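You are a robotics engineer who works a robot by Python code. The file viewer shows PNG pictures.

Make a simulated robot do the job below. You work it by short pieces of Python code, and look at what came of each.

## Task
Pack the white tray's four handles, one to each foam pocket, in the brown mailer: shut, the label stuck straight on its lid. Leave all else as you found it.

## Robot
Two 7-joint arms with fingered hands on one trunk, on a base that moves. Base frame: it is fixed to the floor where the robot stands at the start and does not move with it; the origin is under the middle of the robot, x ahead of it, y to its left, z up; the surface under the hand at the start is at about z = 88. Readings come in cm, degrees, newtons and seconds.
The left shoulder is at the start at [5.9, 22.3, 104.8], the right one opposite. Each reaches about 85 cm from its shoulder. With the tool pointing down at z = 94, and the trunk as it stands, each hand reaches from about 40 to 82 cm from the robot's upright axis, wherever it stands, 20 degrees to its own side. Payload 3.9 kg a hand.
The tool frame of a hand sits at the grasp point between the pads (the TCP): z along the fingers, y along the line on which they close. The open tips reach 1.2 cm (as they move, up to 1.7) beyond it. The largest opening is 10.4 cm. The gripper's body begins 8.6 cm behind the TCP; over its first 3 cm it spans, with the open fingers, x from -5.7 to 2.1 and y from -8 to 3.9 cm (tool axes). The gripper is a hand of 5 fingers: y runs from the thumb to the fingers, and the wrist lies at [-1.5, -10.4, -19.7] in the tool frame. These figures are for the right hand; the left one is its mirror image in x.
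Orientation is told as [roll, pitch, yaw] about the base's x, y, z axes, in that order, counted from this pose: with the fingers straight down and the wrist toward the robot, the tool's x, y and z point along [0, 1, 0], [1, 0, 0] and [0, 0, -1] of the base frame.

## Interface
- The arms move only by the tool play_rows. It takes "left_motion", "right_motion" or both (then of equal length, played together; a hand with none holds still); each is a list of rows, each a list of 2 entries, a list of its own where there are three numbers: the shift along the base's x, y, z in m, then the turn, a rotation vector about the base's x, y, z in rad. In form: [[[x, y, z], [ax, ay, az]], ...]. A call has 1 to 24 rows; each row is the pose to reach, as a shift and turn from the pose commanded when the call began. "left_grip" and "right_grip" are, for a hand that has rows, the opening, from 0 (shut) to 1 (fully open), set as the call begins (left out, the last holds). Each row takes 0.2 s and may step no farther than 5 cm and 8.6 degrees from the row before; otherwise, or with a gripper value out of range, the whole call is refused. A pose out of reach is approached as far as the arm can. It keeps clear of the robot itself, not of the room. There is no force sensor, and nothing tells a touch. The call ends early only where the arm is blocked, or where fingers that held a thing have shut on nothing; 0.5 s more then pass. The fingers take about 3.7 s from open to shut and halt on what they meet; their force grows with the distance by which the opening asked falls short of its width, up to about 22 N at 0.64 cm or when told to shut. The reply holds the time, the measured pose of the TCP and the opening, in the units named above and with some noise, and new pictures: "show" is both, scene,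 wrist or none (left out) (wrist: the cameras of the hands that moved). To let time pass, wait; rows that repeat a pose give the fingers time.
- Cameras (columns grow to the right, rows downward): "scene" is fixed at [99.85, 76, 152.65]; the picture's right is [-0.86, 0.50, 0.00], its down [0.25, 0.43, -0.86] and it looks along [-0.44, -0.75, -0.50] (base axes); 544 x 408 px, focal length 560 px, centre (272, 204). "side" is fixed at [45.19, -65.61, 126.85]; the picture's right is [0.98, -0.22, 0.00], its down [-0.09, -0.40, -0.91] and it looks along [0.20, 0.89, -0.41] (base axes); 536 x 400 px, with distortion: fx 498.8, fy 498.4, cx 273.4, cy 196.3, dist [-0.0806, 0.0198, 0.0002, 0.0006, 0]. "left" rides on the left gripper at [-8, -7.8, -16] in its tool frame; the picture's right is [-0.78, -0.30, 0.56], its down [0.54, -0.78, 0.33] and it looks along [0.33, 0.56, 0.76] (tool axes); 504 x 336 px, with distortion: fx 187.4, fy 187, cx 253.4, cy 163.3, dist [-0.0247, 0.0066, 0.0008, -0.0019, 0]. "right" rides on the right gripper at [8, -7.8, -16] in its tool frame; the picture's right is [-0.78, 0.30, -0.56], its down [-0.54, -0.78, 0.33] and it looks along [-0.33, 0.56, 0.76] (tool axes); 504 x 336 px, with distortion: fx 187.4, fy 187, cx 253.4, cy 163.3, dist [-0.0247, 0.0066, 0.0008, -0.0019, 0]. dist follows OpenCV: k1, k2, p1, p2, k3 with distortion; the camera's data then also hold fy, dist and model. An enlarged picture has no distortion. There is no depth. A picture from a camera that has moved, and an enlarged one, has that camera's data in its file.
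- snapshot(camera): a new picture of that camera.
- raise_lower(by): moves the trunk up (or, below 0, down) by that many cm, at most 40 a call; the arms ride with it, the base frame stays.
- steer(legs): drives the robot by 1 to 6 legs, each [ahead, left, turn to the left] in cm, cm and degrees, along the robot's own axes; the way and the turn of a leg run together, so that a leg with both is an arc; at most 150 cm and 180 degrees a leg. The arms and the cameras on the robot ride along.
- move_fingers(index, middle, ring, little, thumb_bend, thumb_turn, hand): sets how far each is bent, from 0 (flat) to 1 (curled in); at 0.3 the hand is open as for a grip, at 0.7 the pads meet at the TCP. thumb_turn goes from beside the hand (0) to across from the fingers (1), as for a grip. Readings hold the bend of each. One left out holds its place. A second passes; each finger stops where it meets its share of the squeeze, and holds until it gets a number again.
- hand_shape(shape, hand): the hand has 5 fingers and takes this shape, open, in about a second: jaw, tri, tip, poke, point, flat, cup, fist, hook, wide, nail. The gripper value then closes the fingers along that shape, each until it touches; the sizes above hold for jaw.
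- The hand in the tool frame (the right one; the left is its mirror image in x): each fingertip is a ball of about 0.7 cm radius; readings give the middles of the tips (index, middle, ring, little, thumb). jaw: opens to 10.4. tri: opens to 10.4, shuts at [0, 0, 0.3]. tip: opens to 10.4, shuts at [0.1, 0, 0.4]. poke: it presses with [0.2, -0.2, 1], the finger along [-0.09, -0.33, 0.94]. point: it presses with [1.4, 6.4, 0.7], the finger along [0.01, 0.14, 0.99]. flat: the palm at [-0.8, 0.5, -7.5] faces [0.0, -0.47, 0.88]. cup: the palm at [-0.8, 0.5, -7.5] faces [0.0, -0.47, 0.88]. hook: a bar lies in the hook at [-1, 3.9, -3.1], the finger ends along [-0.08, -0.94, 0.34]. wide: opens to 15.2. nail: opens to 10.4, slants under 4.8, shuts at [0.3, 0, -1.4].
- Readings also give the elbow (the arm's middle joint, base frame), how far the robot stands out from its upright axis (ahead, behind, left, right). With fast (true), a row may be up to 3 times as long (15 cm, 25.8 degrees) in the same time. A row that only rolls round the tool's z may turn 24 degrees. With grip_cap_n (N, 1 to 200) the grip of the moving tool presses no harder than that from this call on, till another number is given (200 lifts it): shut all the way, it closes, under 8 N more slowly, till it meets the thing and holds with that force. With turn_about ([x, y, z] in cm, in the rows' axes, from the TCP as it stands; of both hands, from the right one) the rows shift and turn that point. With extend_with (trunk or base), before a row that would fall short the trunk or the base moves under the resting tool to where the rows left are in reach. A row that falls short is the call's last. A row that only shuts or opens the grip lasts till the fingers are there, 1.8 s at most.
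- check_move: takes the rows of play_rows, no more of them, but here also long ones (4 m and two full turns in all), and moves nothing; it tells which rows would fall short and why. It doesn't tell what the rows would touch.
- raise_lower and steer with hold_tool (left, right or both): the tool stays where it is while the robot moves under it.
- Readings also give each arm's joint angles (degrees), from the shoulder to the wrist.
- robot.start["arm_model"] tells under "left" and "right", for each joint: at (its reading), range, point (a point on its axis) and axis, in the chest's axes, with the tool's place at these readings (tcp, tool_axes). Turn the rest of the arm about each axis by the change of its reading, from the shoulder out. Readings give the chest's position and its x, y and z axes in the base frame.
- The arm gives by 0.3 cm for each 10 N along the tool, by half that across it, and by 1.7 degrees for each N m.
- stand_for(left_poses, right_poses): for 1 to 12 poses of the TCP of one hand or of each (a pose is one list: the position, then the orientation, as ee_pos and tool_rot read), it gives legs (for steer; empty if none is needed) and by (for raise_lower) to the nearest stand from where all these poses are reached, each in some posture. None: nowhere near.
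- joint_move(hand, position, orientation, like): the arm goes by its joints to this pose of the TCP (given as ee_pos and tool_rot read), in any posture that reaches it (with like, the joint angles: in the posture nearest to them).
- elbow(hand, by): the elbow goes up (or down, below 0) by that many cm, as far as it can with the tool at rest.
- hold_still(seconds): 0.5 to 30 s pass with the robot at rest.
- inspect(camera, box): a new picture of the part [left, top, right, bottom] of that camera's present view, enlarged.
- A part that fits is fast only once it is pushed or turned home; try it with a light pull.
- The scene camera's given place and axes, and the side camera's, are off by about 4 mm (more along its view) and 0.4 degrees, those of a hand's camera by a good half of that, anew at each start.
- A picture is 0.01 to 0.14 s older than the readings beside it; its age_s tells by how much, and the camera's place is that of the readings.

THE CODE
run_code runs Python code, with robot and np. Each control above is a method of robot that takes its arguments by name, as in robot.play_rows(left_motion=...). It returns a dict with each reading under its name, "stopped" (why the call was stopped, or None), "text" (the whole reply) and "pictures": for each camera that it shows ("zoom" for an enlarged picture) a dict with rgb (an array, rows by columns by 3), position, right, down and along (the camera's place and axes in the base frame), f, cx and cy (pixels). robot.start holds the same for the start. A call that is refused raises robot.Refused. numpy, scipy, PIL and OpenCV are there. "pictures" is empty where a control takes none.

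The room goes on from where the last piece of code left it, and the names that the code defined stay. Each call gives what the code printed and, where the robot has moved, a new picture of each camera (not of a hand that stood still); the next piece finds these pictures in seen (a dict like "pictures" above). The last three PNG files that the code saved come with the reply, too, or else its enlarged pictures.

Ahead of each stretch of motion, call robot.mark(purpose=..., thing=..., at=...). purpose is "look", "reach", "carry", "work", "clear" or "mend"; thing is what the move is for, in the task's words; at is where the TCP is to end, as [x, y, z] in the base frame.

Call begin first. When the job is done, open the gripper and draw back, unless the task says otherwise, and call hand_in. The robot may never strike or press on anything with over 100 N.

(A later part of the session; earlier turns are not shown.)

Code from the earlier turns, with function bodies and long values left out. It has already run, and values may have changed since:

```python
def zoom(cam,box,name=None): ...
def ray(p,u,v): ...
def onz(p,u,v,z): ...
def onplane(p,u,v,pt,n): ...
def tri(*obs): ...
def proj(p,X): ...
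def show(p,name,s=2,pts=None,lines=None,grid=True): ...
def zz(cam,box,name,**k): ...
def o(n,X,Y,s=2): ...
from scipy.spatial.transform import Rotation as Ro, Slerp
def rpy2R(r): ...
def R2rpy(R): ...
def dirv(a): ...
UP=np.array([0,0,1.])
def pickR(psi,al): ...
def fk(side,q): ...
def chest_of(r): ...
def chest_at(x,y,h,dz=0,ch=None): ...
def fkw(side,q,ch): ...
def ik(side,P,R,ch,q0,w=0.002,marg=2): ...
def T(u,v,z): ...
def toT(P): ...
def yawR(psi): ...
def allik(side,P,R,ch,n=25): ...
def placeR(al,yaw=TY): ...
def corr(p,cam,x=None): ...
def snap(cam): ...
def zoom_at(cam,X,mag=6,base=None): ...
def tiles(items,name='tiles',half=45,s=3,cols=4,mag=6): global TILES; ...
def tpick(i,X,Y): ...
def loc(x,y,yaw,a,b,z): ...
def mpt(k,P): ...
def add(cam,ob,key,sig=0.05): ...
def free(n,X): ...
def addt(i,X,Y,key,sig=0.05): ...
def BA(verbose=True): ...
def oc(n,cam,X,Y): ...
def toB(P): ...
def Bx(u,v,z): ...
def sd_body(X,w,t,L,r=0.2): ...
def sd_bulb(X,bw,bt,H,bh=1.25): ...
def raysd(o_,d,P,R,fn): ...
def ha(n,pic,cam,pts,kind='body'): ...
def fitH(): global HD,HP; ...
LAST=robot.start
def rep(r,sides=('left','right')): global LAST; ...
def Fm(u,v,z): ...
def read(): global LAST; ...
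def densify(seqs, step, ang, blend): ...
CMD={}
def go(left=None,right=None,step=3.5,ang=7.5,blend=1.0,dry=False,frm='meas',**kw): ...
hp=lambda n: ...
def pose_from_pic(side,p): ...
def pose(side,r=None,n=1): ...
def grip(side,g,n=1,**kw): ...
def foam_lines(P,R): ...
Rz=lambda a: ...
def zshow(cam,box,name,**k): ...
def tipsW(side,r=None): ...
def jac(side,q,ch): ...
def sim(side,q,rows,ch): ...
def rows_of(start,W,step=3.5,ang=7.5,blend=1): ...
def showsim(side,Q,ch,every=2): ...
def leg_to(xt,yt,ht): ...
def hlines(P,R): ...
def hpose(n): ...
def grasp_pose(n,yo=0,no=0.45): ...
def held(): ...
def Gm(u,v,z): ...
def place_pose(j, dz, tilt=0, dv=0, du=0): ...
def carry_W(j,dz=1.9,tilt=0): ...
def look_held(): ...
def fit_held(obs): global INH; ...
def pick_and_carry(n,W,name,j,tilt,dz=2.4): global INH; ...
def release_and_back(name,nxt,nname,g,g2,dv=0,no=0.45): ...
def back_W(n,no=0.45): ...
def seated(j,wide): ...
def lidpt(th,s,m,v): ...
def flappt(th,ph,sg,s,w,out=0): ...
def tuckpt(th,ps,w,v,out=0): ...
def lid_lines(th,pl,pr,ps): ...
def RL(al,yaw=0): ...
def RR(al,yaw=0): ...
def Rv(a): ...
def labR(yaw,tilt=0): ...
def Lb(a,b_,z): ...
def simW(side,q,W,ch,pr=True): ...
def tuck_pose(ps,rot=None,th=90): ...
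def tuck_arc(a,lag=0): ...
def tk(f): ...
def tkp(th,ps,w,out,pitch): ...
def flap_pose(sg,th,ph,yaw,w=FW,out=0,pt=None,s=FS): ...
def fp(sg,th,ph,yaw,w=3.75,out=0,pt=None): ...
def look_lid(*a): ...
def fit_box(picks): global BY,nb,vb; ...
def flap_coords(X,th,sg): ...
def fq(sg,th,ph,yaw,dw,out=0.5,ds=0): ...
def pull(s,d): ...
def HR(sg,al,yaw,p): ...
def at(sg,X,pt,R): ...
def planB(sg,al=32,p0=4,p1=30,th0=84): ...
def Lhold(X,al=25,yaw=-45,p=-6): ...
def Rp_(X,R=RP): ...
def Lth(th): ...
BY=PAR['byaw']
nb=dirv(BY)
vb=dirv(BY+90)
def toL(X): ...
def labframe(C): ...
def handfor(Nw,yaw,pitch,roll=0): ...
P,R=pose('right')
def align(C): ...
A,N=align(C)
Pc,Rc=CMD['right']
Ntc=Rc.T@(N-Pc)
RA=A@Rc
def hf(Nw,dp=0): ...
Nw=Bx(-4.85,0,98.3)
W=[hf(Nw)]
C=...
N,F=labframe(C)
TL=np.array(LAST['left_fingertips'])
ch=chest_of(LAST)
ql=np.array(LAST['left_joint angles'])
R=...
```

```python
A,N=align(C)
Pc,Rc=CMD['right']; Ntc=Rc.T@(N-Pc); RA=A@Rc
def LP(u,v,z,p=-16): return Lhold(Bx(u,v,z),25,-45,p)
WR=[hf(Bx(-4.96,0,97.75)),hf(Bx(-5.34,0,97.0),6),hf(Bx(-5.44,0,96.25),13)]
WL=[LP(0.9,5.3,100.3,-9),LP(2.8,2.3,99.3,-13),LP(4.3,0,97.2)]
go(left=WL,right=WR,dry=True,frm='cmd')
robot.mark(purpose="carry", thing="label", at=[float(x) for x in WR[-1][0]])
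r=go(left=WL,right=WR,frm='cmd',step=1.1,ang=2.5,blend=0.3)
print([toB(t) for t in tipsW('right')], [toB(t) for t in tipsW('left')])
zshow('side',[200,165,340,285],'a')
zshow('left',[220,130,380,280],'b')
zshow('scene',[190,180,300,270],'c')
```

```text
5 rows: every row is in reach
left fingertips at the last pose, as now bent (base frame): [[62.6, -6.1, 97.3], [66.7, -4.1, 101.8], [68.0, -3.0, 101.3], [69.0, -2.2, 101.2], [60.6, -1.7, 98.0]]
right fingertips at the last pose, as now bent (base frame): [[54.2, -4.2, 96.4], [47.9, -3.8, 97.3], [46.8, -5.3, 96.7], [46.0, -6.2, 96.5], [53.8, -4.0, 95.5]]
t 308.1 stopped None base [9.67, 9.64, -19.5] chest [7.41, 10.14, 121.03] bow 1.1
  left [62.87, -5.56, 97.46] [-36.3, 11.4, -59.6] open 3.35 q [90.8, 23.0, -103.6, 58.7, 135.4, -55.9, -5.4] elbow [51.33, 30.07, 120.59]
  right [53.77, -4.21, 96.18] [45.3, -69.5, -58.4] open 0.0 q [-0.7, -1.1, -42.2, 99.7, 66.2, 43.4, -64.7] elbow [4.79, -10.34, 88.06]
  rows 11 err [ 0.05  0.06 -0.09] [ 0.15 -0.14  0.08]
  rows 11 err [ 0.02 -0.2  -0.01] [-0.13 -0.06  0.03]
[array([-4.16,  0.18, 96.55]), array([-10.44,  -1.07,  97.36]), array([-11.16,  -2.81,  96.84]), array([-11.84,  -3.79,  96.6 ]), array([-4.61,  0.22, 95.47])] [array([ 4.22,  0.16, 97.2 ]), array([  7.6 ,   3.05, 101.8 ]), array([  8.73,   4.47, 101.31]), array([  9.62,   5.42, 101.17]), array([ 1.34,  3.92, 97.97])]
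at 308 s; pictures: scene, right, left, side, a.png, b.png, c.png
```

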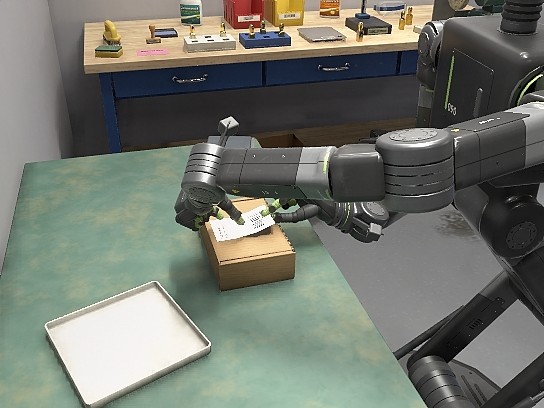

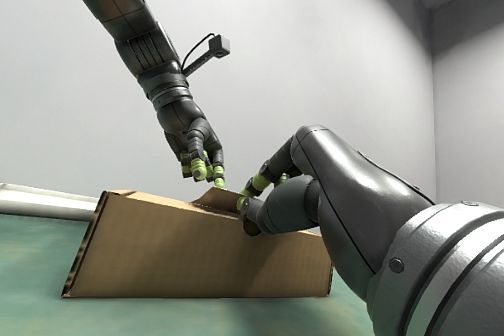

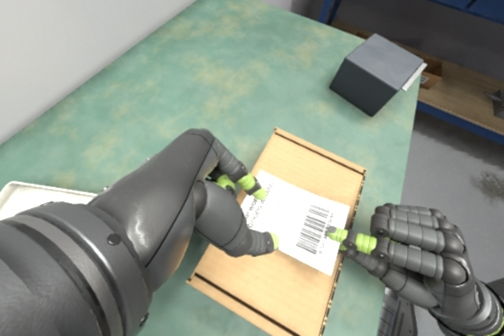

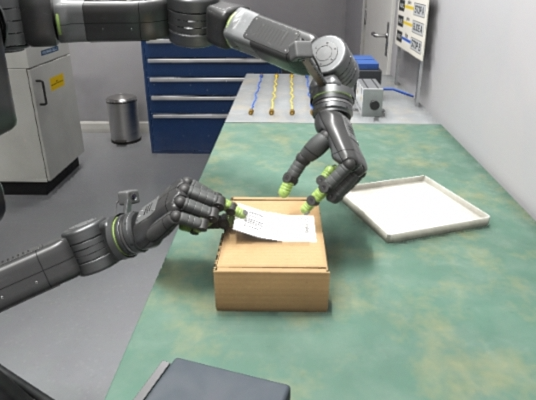

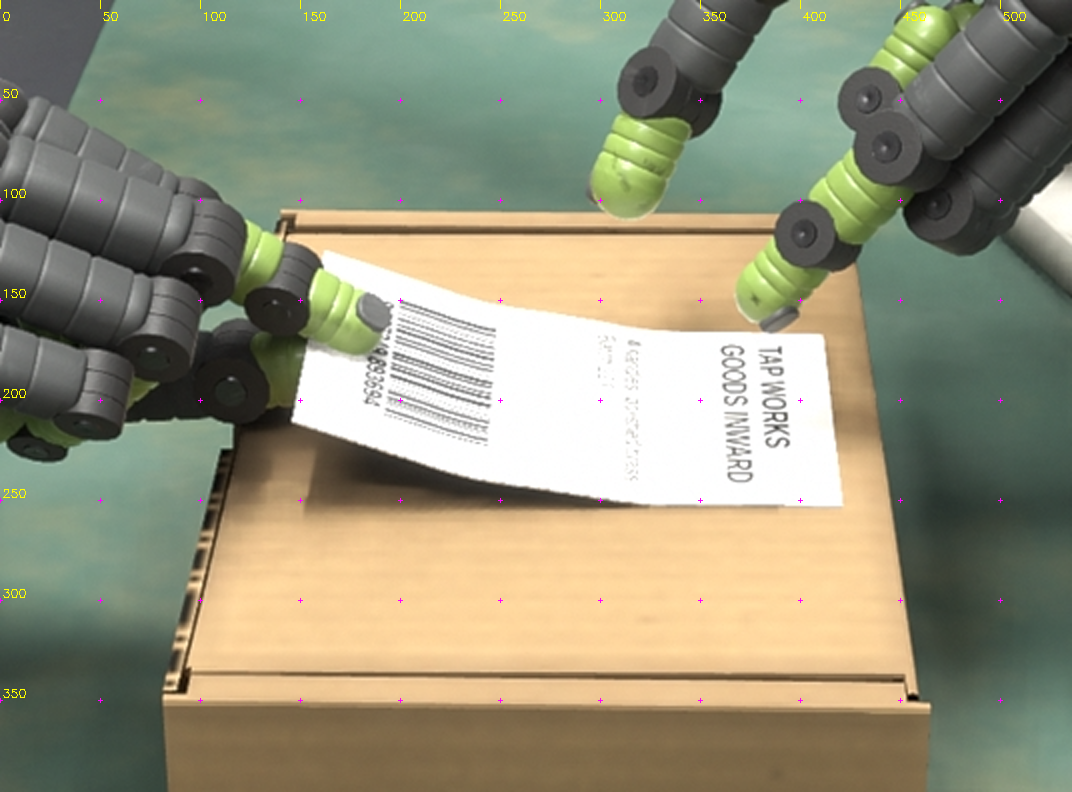

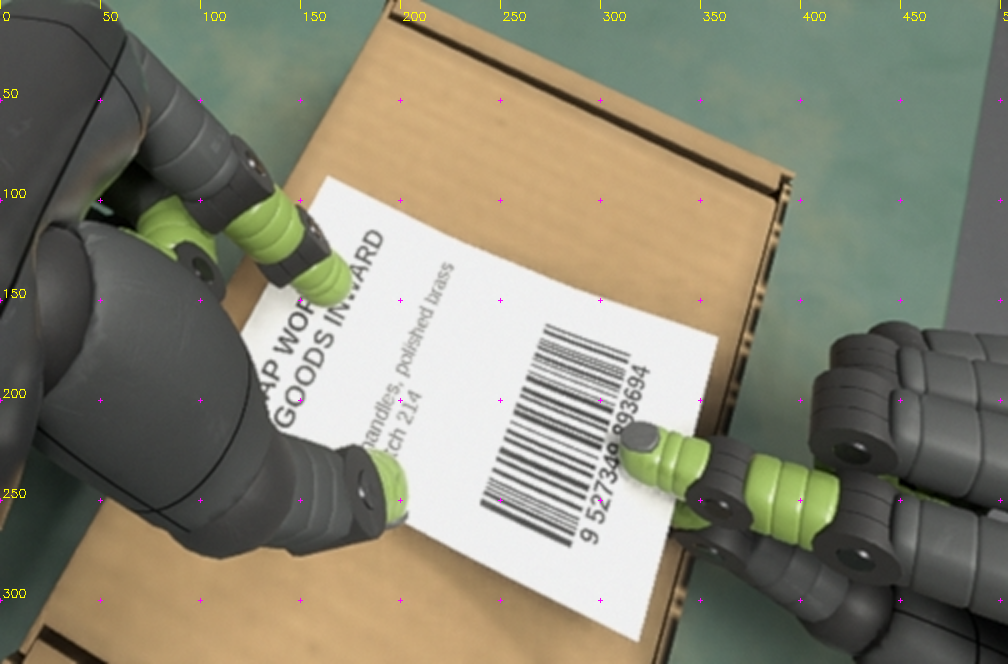

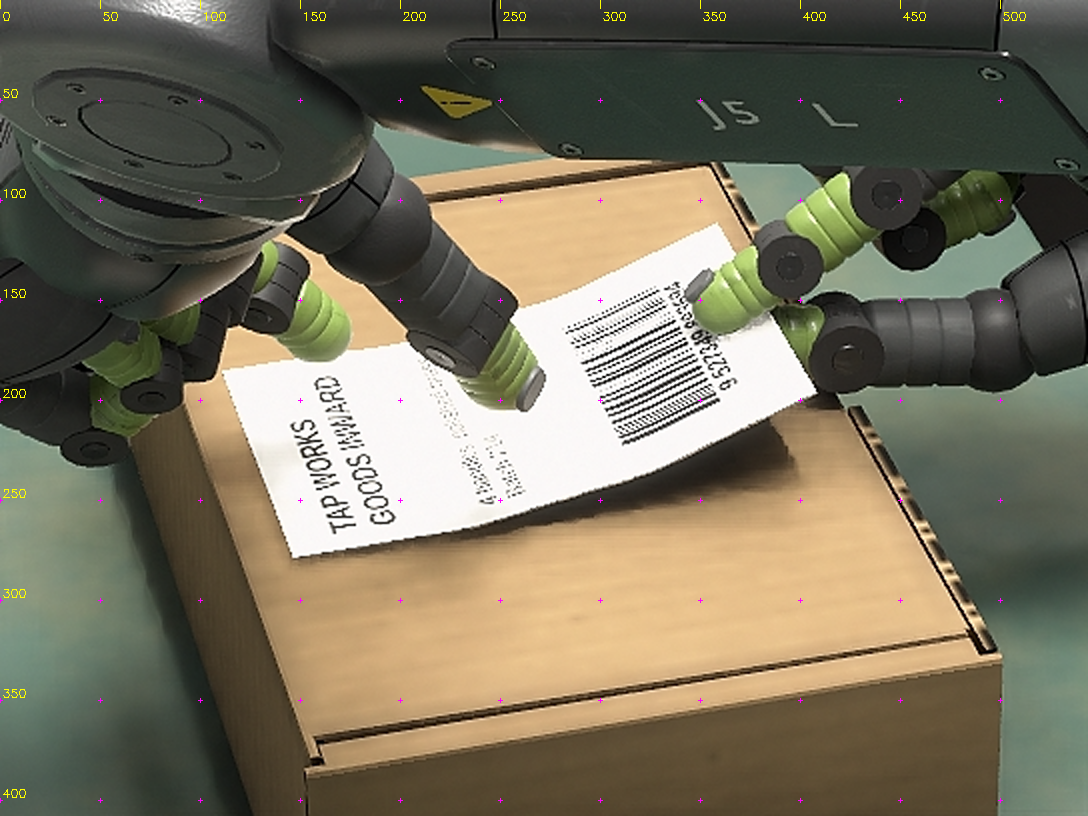

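```python
print('FL',toB(tri(oc('a','side',822,334),oc('c','scene',293,557))[0]),'FR',toB(tri(oc('a','side',842,506),oc('c','scene',222,370),oc('b','left',328,176))[0]))
print('NL',toB(tri(oc('a','side',324,251),oc('c','scene',816,392),oc('b','left',638,642))[0]),'NR',toB(tri(oc('a','side',292,422),oc('c','scene',717,223),oc('b','left',718,338))[0]))
WL=[LP(3.95,-0.1,95.4),LP(3.95,-0.1,94.4)]
robot.mark(purpose="work", thing="label", at=[float(x) for x in WL[-1][0]])
r=go(left=WL,frm='cmd',step=0.5,blend=0.3)
print([toB(t) for t in tipsW('left')],LAST['left_fingertips'])
zshow('side',[200,165,340,285],'a')
zshow('scene',[190,180,300,270],'c')
```

```text
FL [ 5.84  3.9  94.18] FR [ 5.83 -3.73 94.08]
NL [-5.33  3.89 96.23] NR [-5.34 -3.74 95.98]
t 309.7 stopped None base [9.67, 9.64, -19.5] chest [7.31, 10.15, 120.76] bow 1.1
  left [62.4, -5.74, 95.17] [-36.4, 11.0, -59.6] open 3.14 q [89.3, 22.8, -105.3, 58.9, 136.7, -53.2, -7.4] elbow [51.2, 29.97, 119.16]
  rows 7 err [-0.   -0.04  0.32] [-0.15 -0.19  0.2 ]
[array([ 3.7 ,  0.02, 94.96]), array([ 7.21,  2.87, 99.4 ]), array([ 8.35,  4.29, 98.91]), array([ 9.23,  5.24, 98.76]), array([ 0.96,  3.7 , 95.55])] [[-0.28, 0.18, 0.38], [0.72, -0.28, -5.86], [2.48, -0.41, -6.51], [3.62, -0.45, -7.15], [0.37, -4.4, 0.26]]
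at 310 s; pictures: scene, left, side, a.png, c.png
```

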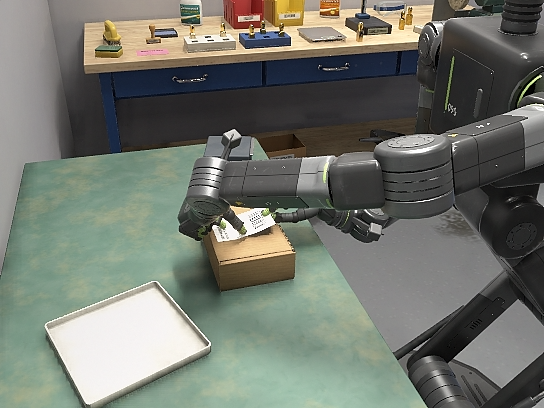

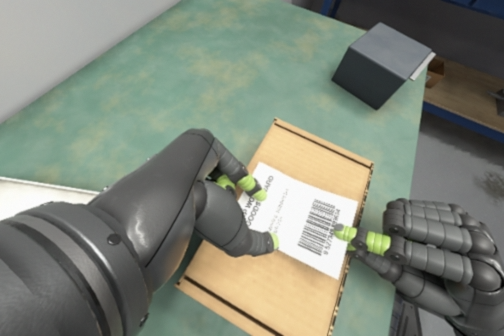

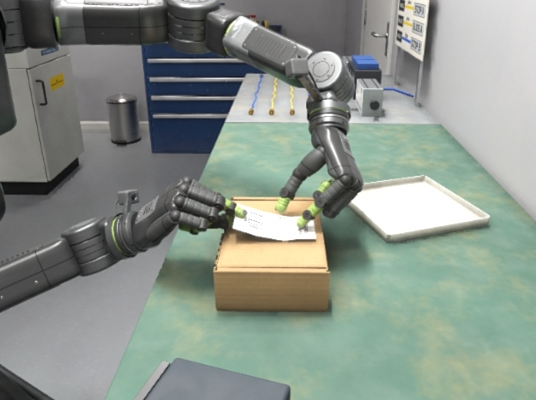

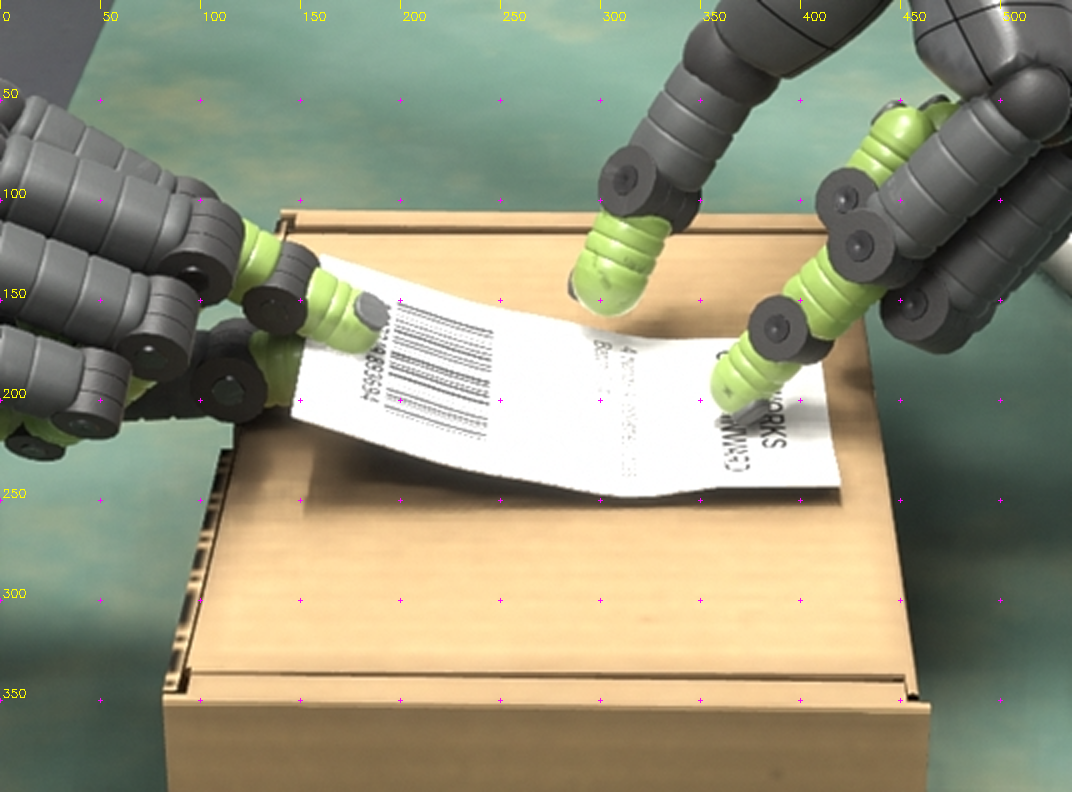

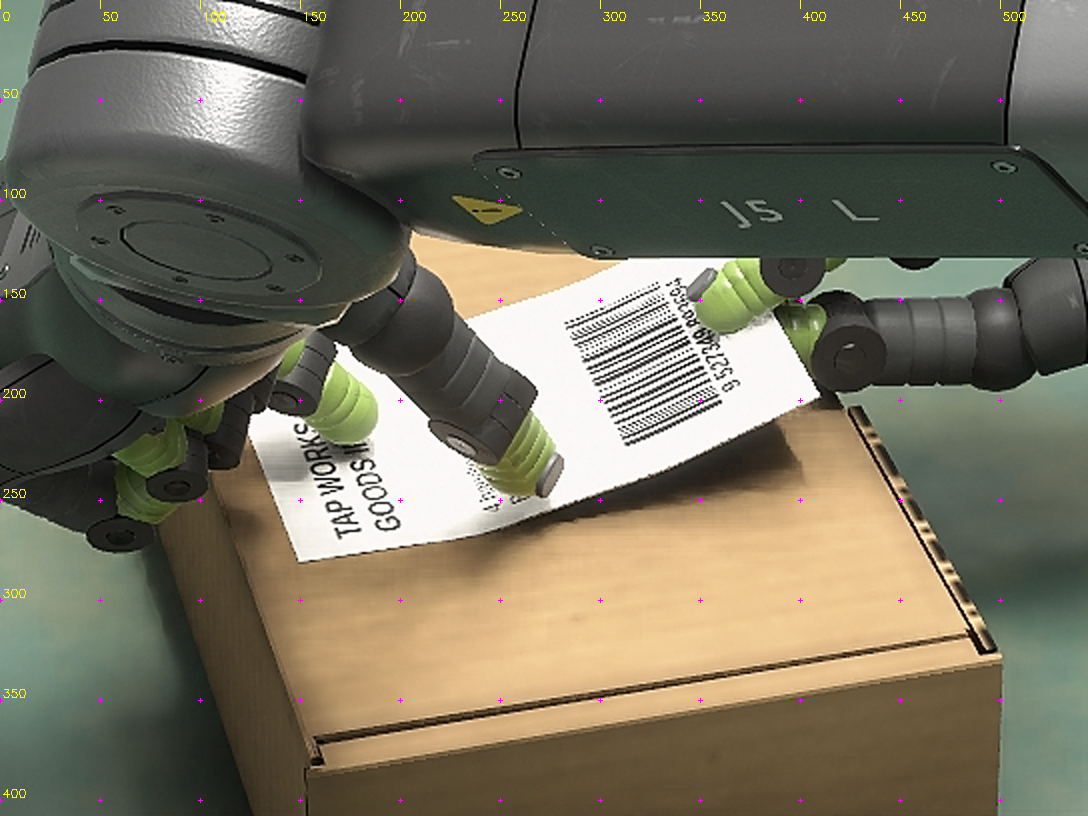

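```python
print('FL',toB(tri(oc('a','side',822,338),oc('c','scene',299,562))[0]))
zshow('side',[265,205,330,255],'a')
zshow('left',[235,145,325,225],'b')
zshow('scene',[205,210,265,255],'c')
```

```text
FL [ 5.79  3.94 94.07]
at 310 s; pictures: a.png, b.png, c.png
```

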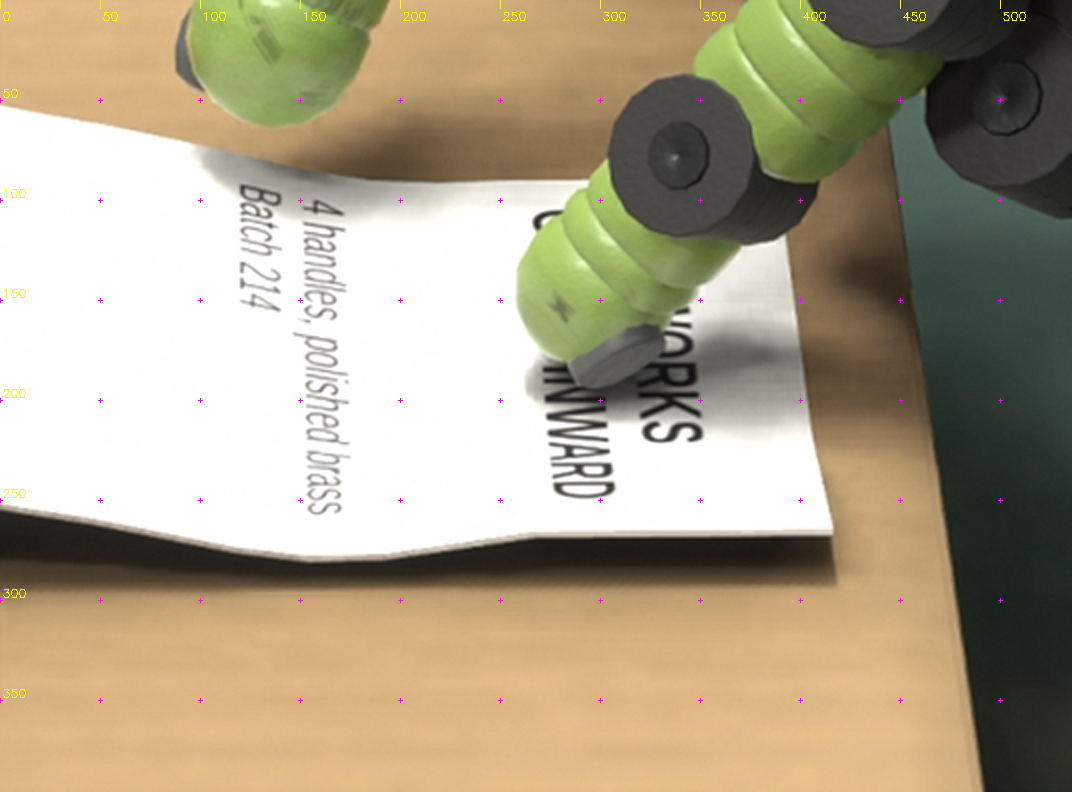

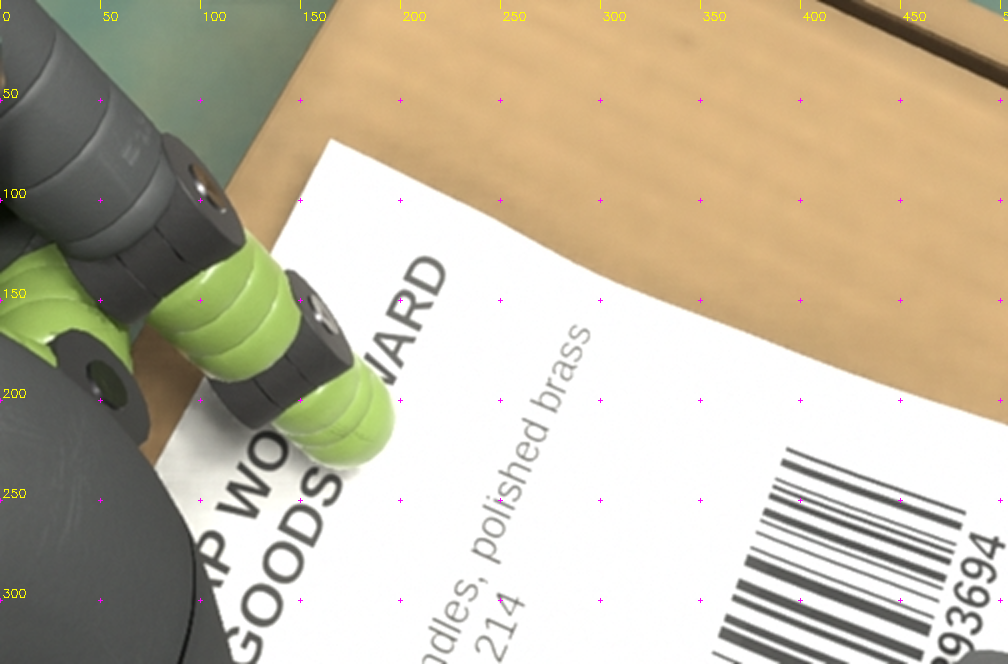

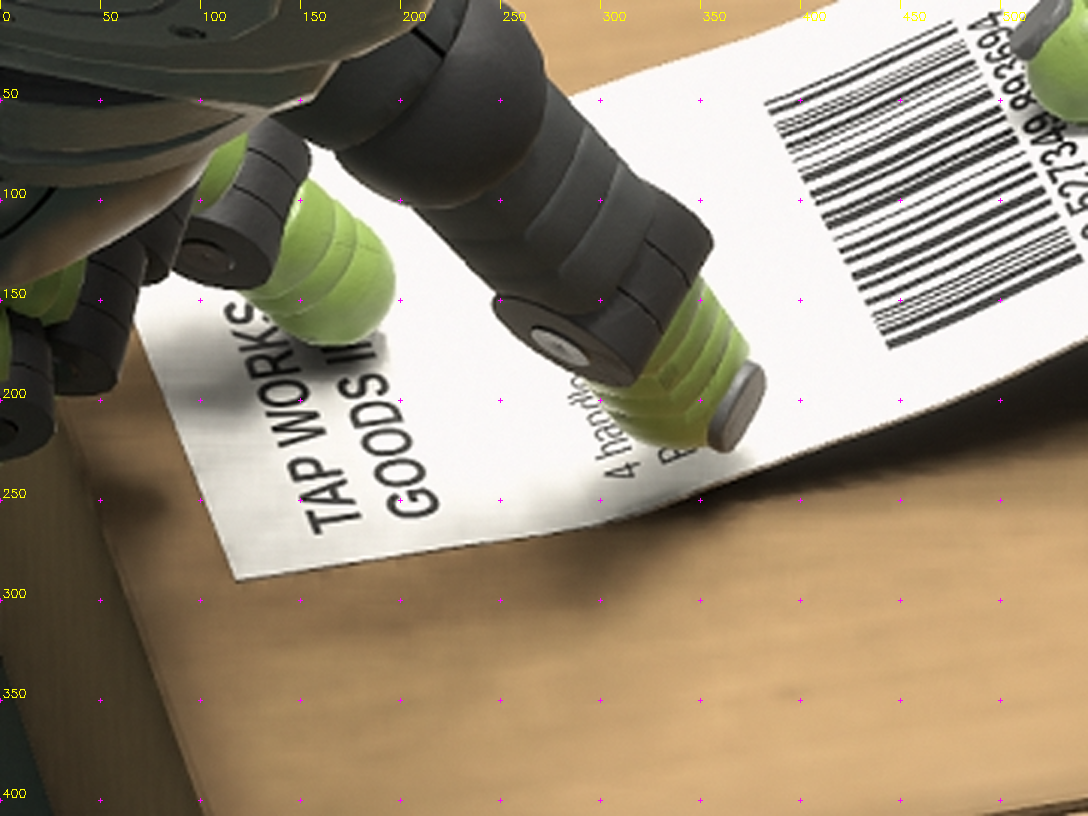

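```python
print('FR',toB(tri(oc('a','side',832,531),oc('b','left',331,139))[0]))
Pc,Rc=CMD['right']; E=Pc-7*nb+np.array([0,0,0.6])
robot.mark(purpose="clear", thing="label", at=[float(x) for x in E])
r=robot.move_fingers(index=0.55,hand='right'); rep(r,['right'])
print([toB(t) for t in tipsW('right')])
r=go(right=[(Pc-2.5*nb,Rc),(E,Rc)],frm='cmd',step=0.8)
zshow('side',[200,165,340,285],'a')
zshow('left',[235,140,375,290],'b')
zshow('scene',[190,180,300,270],'c')
```

```text
FR [ 5.78 -3.61 94.53]
t 310.9 stopped None base [9.67, 9.64, -19.5] chest [7.33, 10.14, 120.75] bow 1.1
  right [53.72, -4.27, 96.12] [45.5, -69.4, -58.5] open 0.25 q [-0.8, -1.2, -42.2, 99.9, 66.3, 43.3, -64.9] elbow [4.37, -10.6, 88.24]
[array([-3.9 , -0.14, 97.16]), array([-10.49,  -1.09,  97.37]), array([-11.21,  -2.82,  96.85]), array([-11.89,  -3.8 ,  96.61]), array([-4.66,  0.21, 95.48])]
t 313.7 stopped None base [9.67, 9.64, -19.5] chest [7.2, 10.15, 121.04] bow 1.0
  right [46.77, -2.54, 96.88] [45.3, -69.3, -58.5] open 1.63 q [-8.1, 4.7, -49.1, 109.5, 66.2, 49.2, -69.0] elbow [-0.24, -11.86, 88.47]
  rows 10 err [ 0.02 -0.3   0.03] [-0.17 -0.13 -0.03]
at 314 s; pictures: scene, right, side, a.png, b.png, c.png
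```

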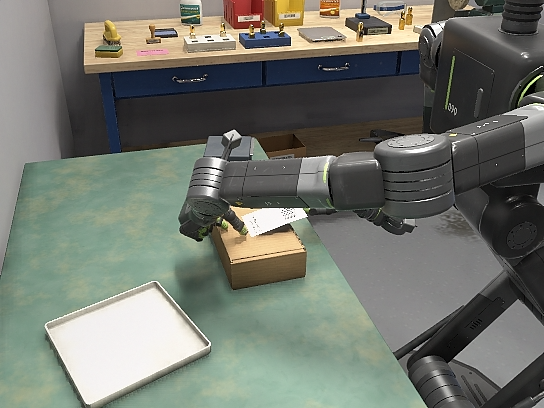

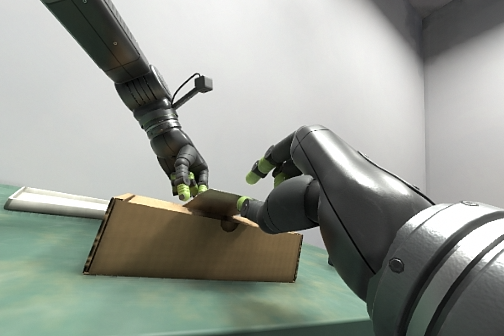

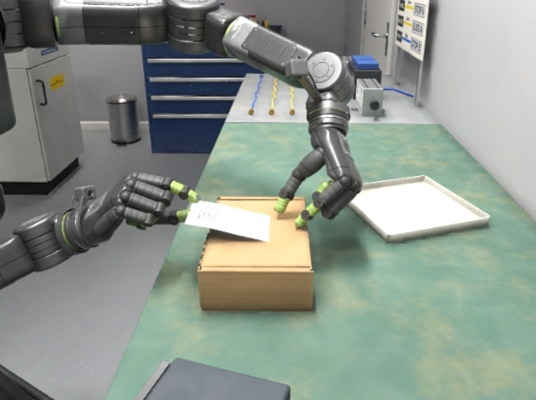

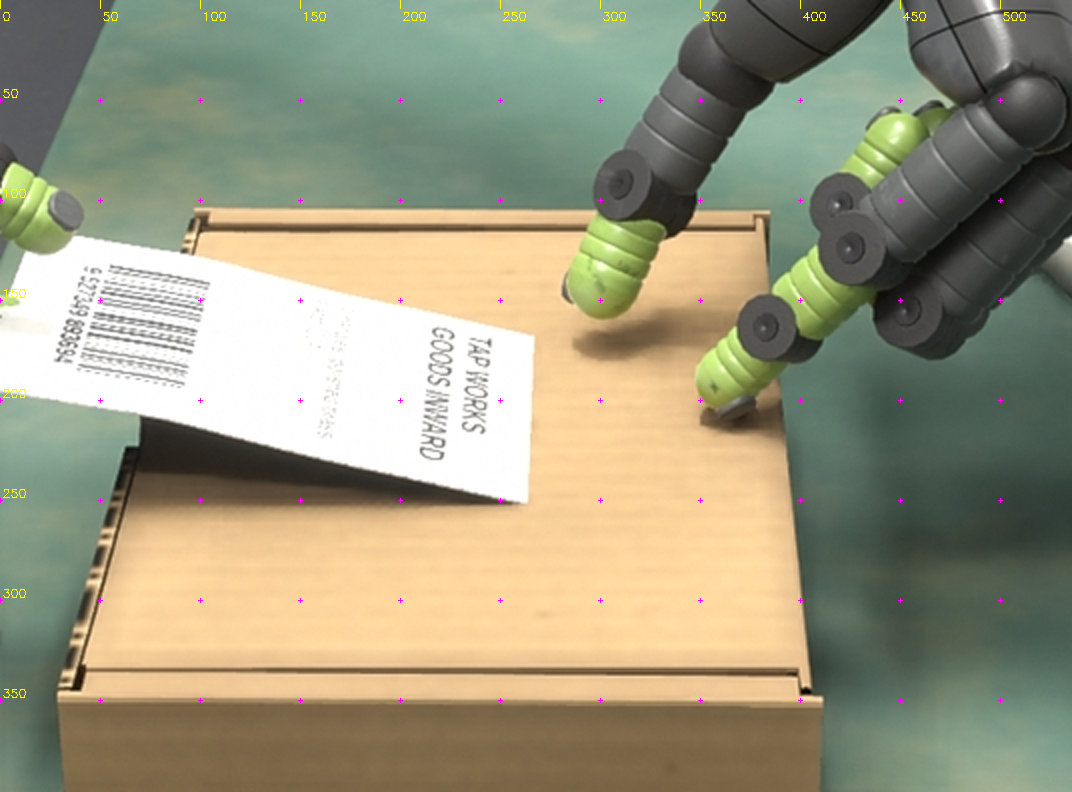

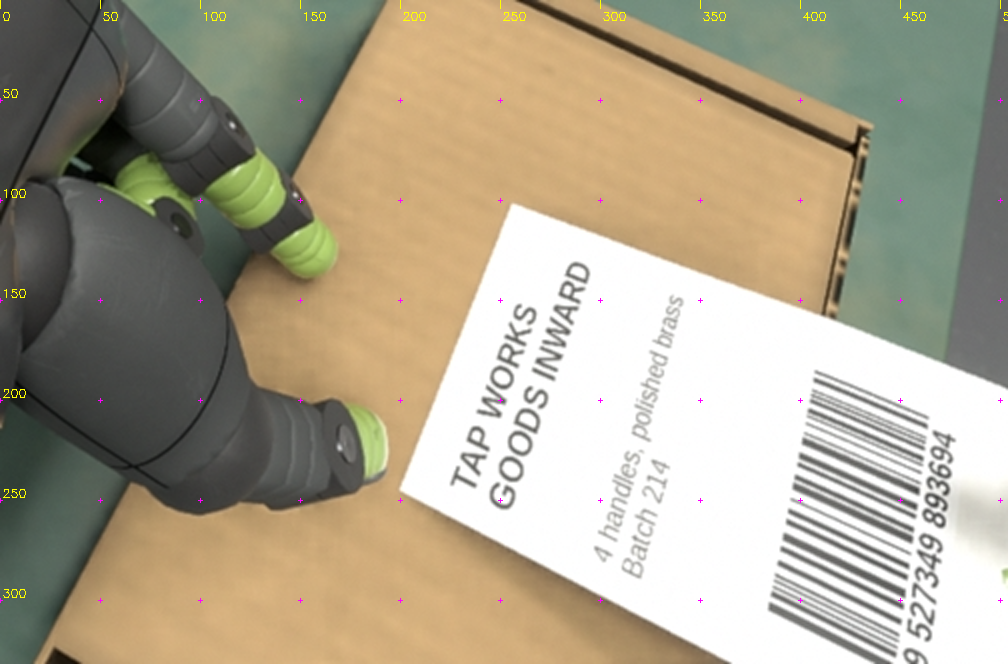

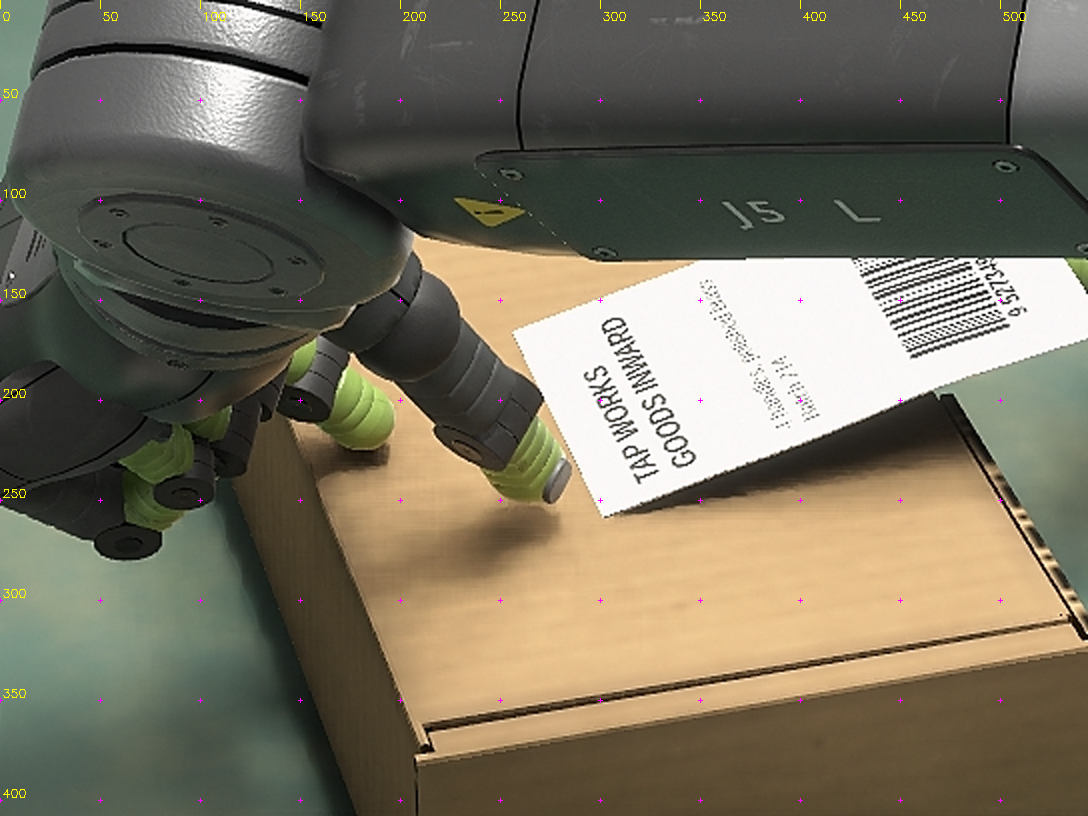

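```python
print([toB(t) for t in tipsW('right')],LAST['right_fingertips'],LAST['right_bend'])
print([toB(t) for t in tipsW('left')],LAST['left_fingertips'])
zshow('side',[155,175,230,231],'a')
zshow('left',[345,215,435,305],'b')
zshow('right',[205,170,280,230],'c')
```

```text
[array([-10.5 ,  -0.57,  99.12]), array([-17.42,  -1.16,  98.  ]), array([-18.14,  -2.89,  97.48]), array([-18.82,  -3.88,  97.24]), array([-11.59,   0.13,  96.12])] [[0.19, 2.39, 0.6], [-0.8, -0.22, -5.86], [-2.62, -0.46, -6.51], [-3.65, -0.61, -7.15], [0.1, -0.87, 0.3]] [0.55, 1.0, 1.0, 1.0, 0.69, 1.0]
[array([ 3.55,  0.33, 94.84]), array([ 7.08,  2.91, 99.16]), array([ 8.22,  4.33, 98.68]), array([ 9.1 ,  5.28, 98.53]), array([ 0.81,  3.76, 95.36])] [[-0.18, -0.01, 0.22], [0.72, -0.28, -5.86], [2.48, -0.41, -6.51], [3.62, -0.45, -7.15], [0.37, -4.4, 0.26]]
at 314 s; pictures: a.png, b.png, c.png
```

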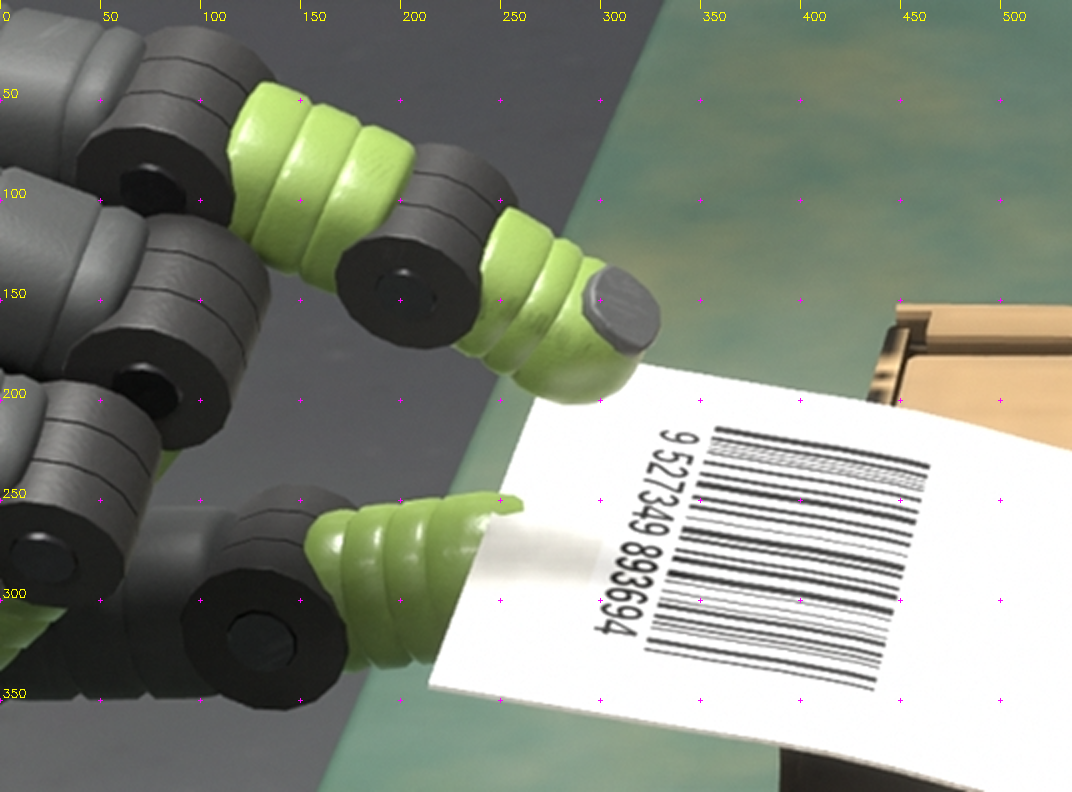

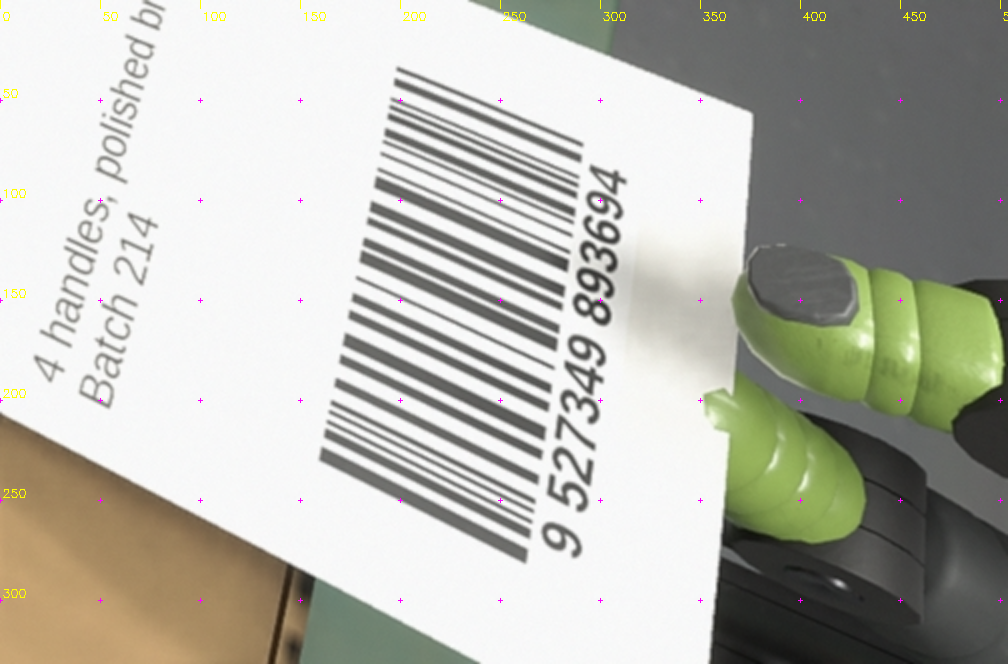

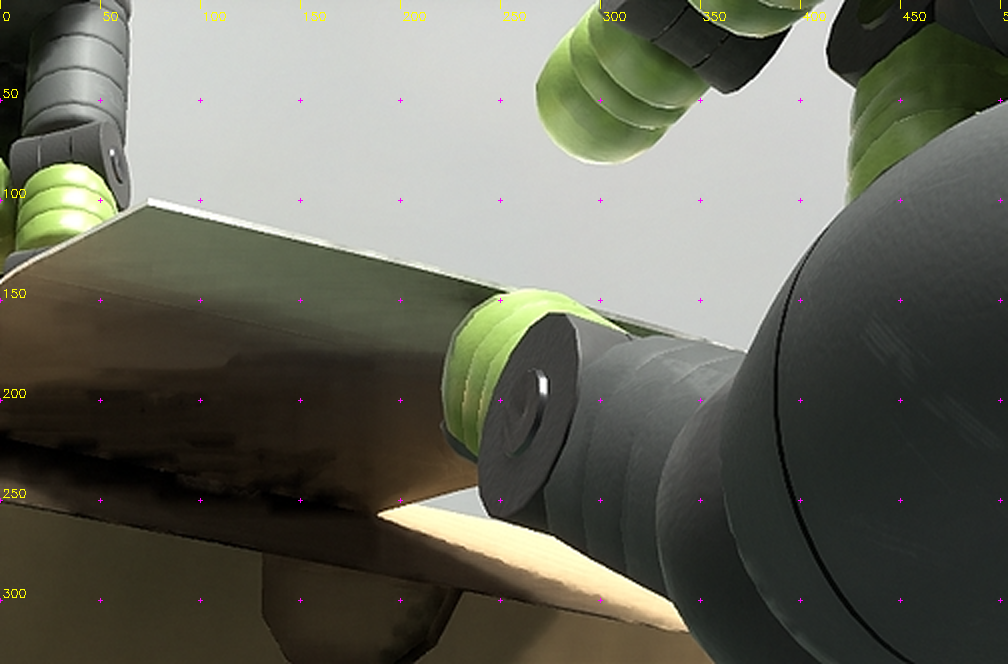

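```python
Pc,Rc=CMD['left']
WL=[(Pc+np.array([0,0,1.0])-0.3*nb,Rc),LP(2.0,0,97.6)]
robot.mark(purpose="mend", thing="label", at=[float(x) for x in WL[-1][0]])
r=go(left=WL,frm='cmd',step=0.8,blend=0.3)
print([toB(t) for t in tipsW('right')],LAST['left_fingertips'])
zshow('side',[160,185,330,315],'a')
zshow('left',[190,110,420,336],'b')
zshow('scene',[200,190,330,295],'c')
```

```text
t 315.3 stopped None base [9.67, 9.64, -19.5] chest [7.25, 10.14, 121.04] bow 1.1
  left [60.49, -5.05, 97.98] [-36.1, 11.7, -59.6] open 3.34 q [93.3, 26.5, -106.0, 67.9, 134.5, -51.9, -1.1] elbow [51.41, 31.89, 121.65]
  rows 6 err [-0.01  0.01  0.02] [ 0.37 -0.04  0.31]
[array([-10.44,  -0.58,  99.12]), array([-17.36,  -1.17,  98.  ]), array([-18.09,  -2.9 ,  97.48]), array([-18.77,  -3.89,  97.24]), array([-11.54,   0.12,  96.11])] [[-0.19, 0.32, 0.4], [0.72, -0.28, -5.86], [2.48, -0.41, -6.51], [3.62, -0.45, -7.15], [0.37, -4.4, 0.26]]
at 315 s; pictures: scene, left, side, a.png, b.png, c.png
```

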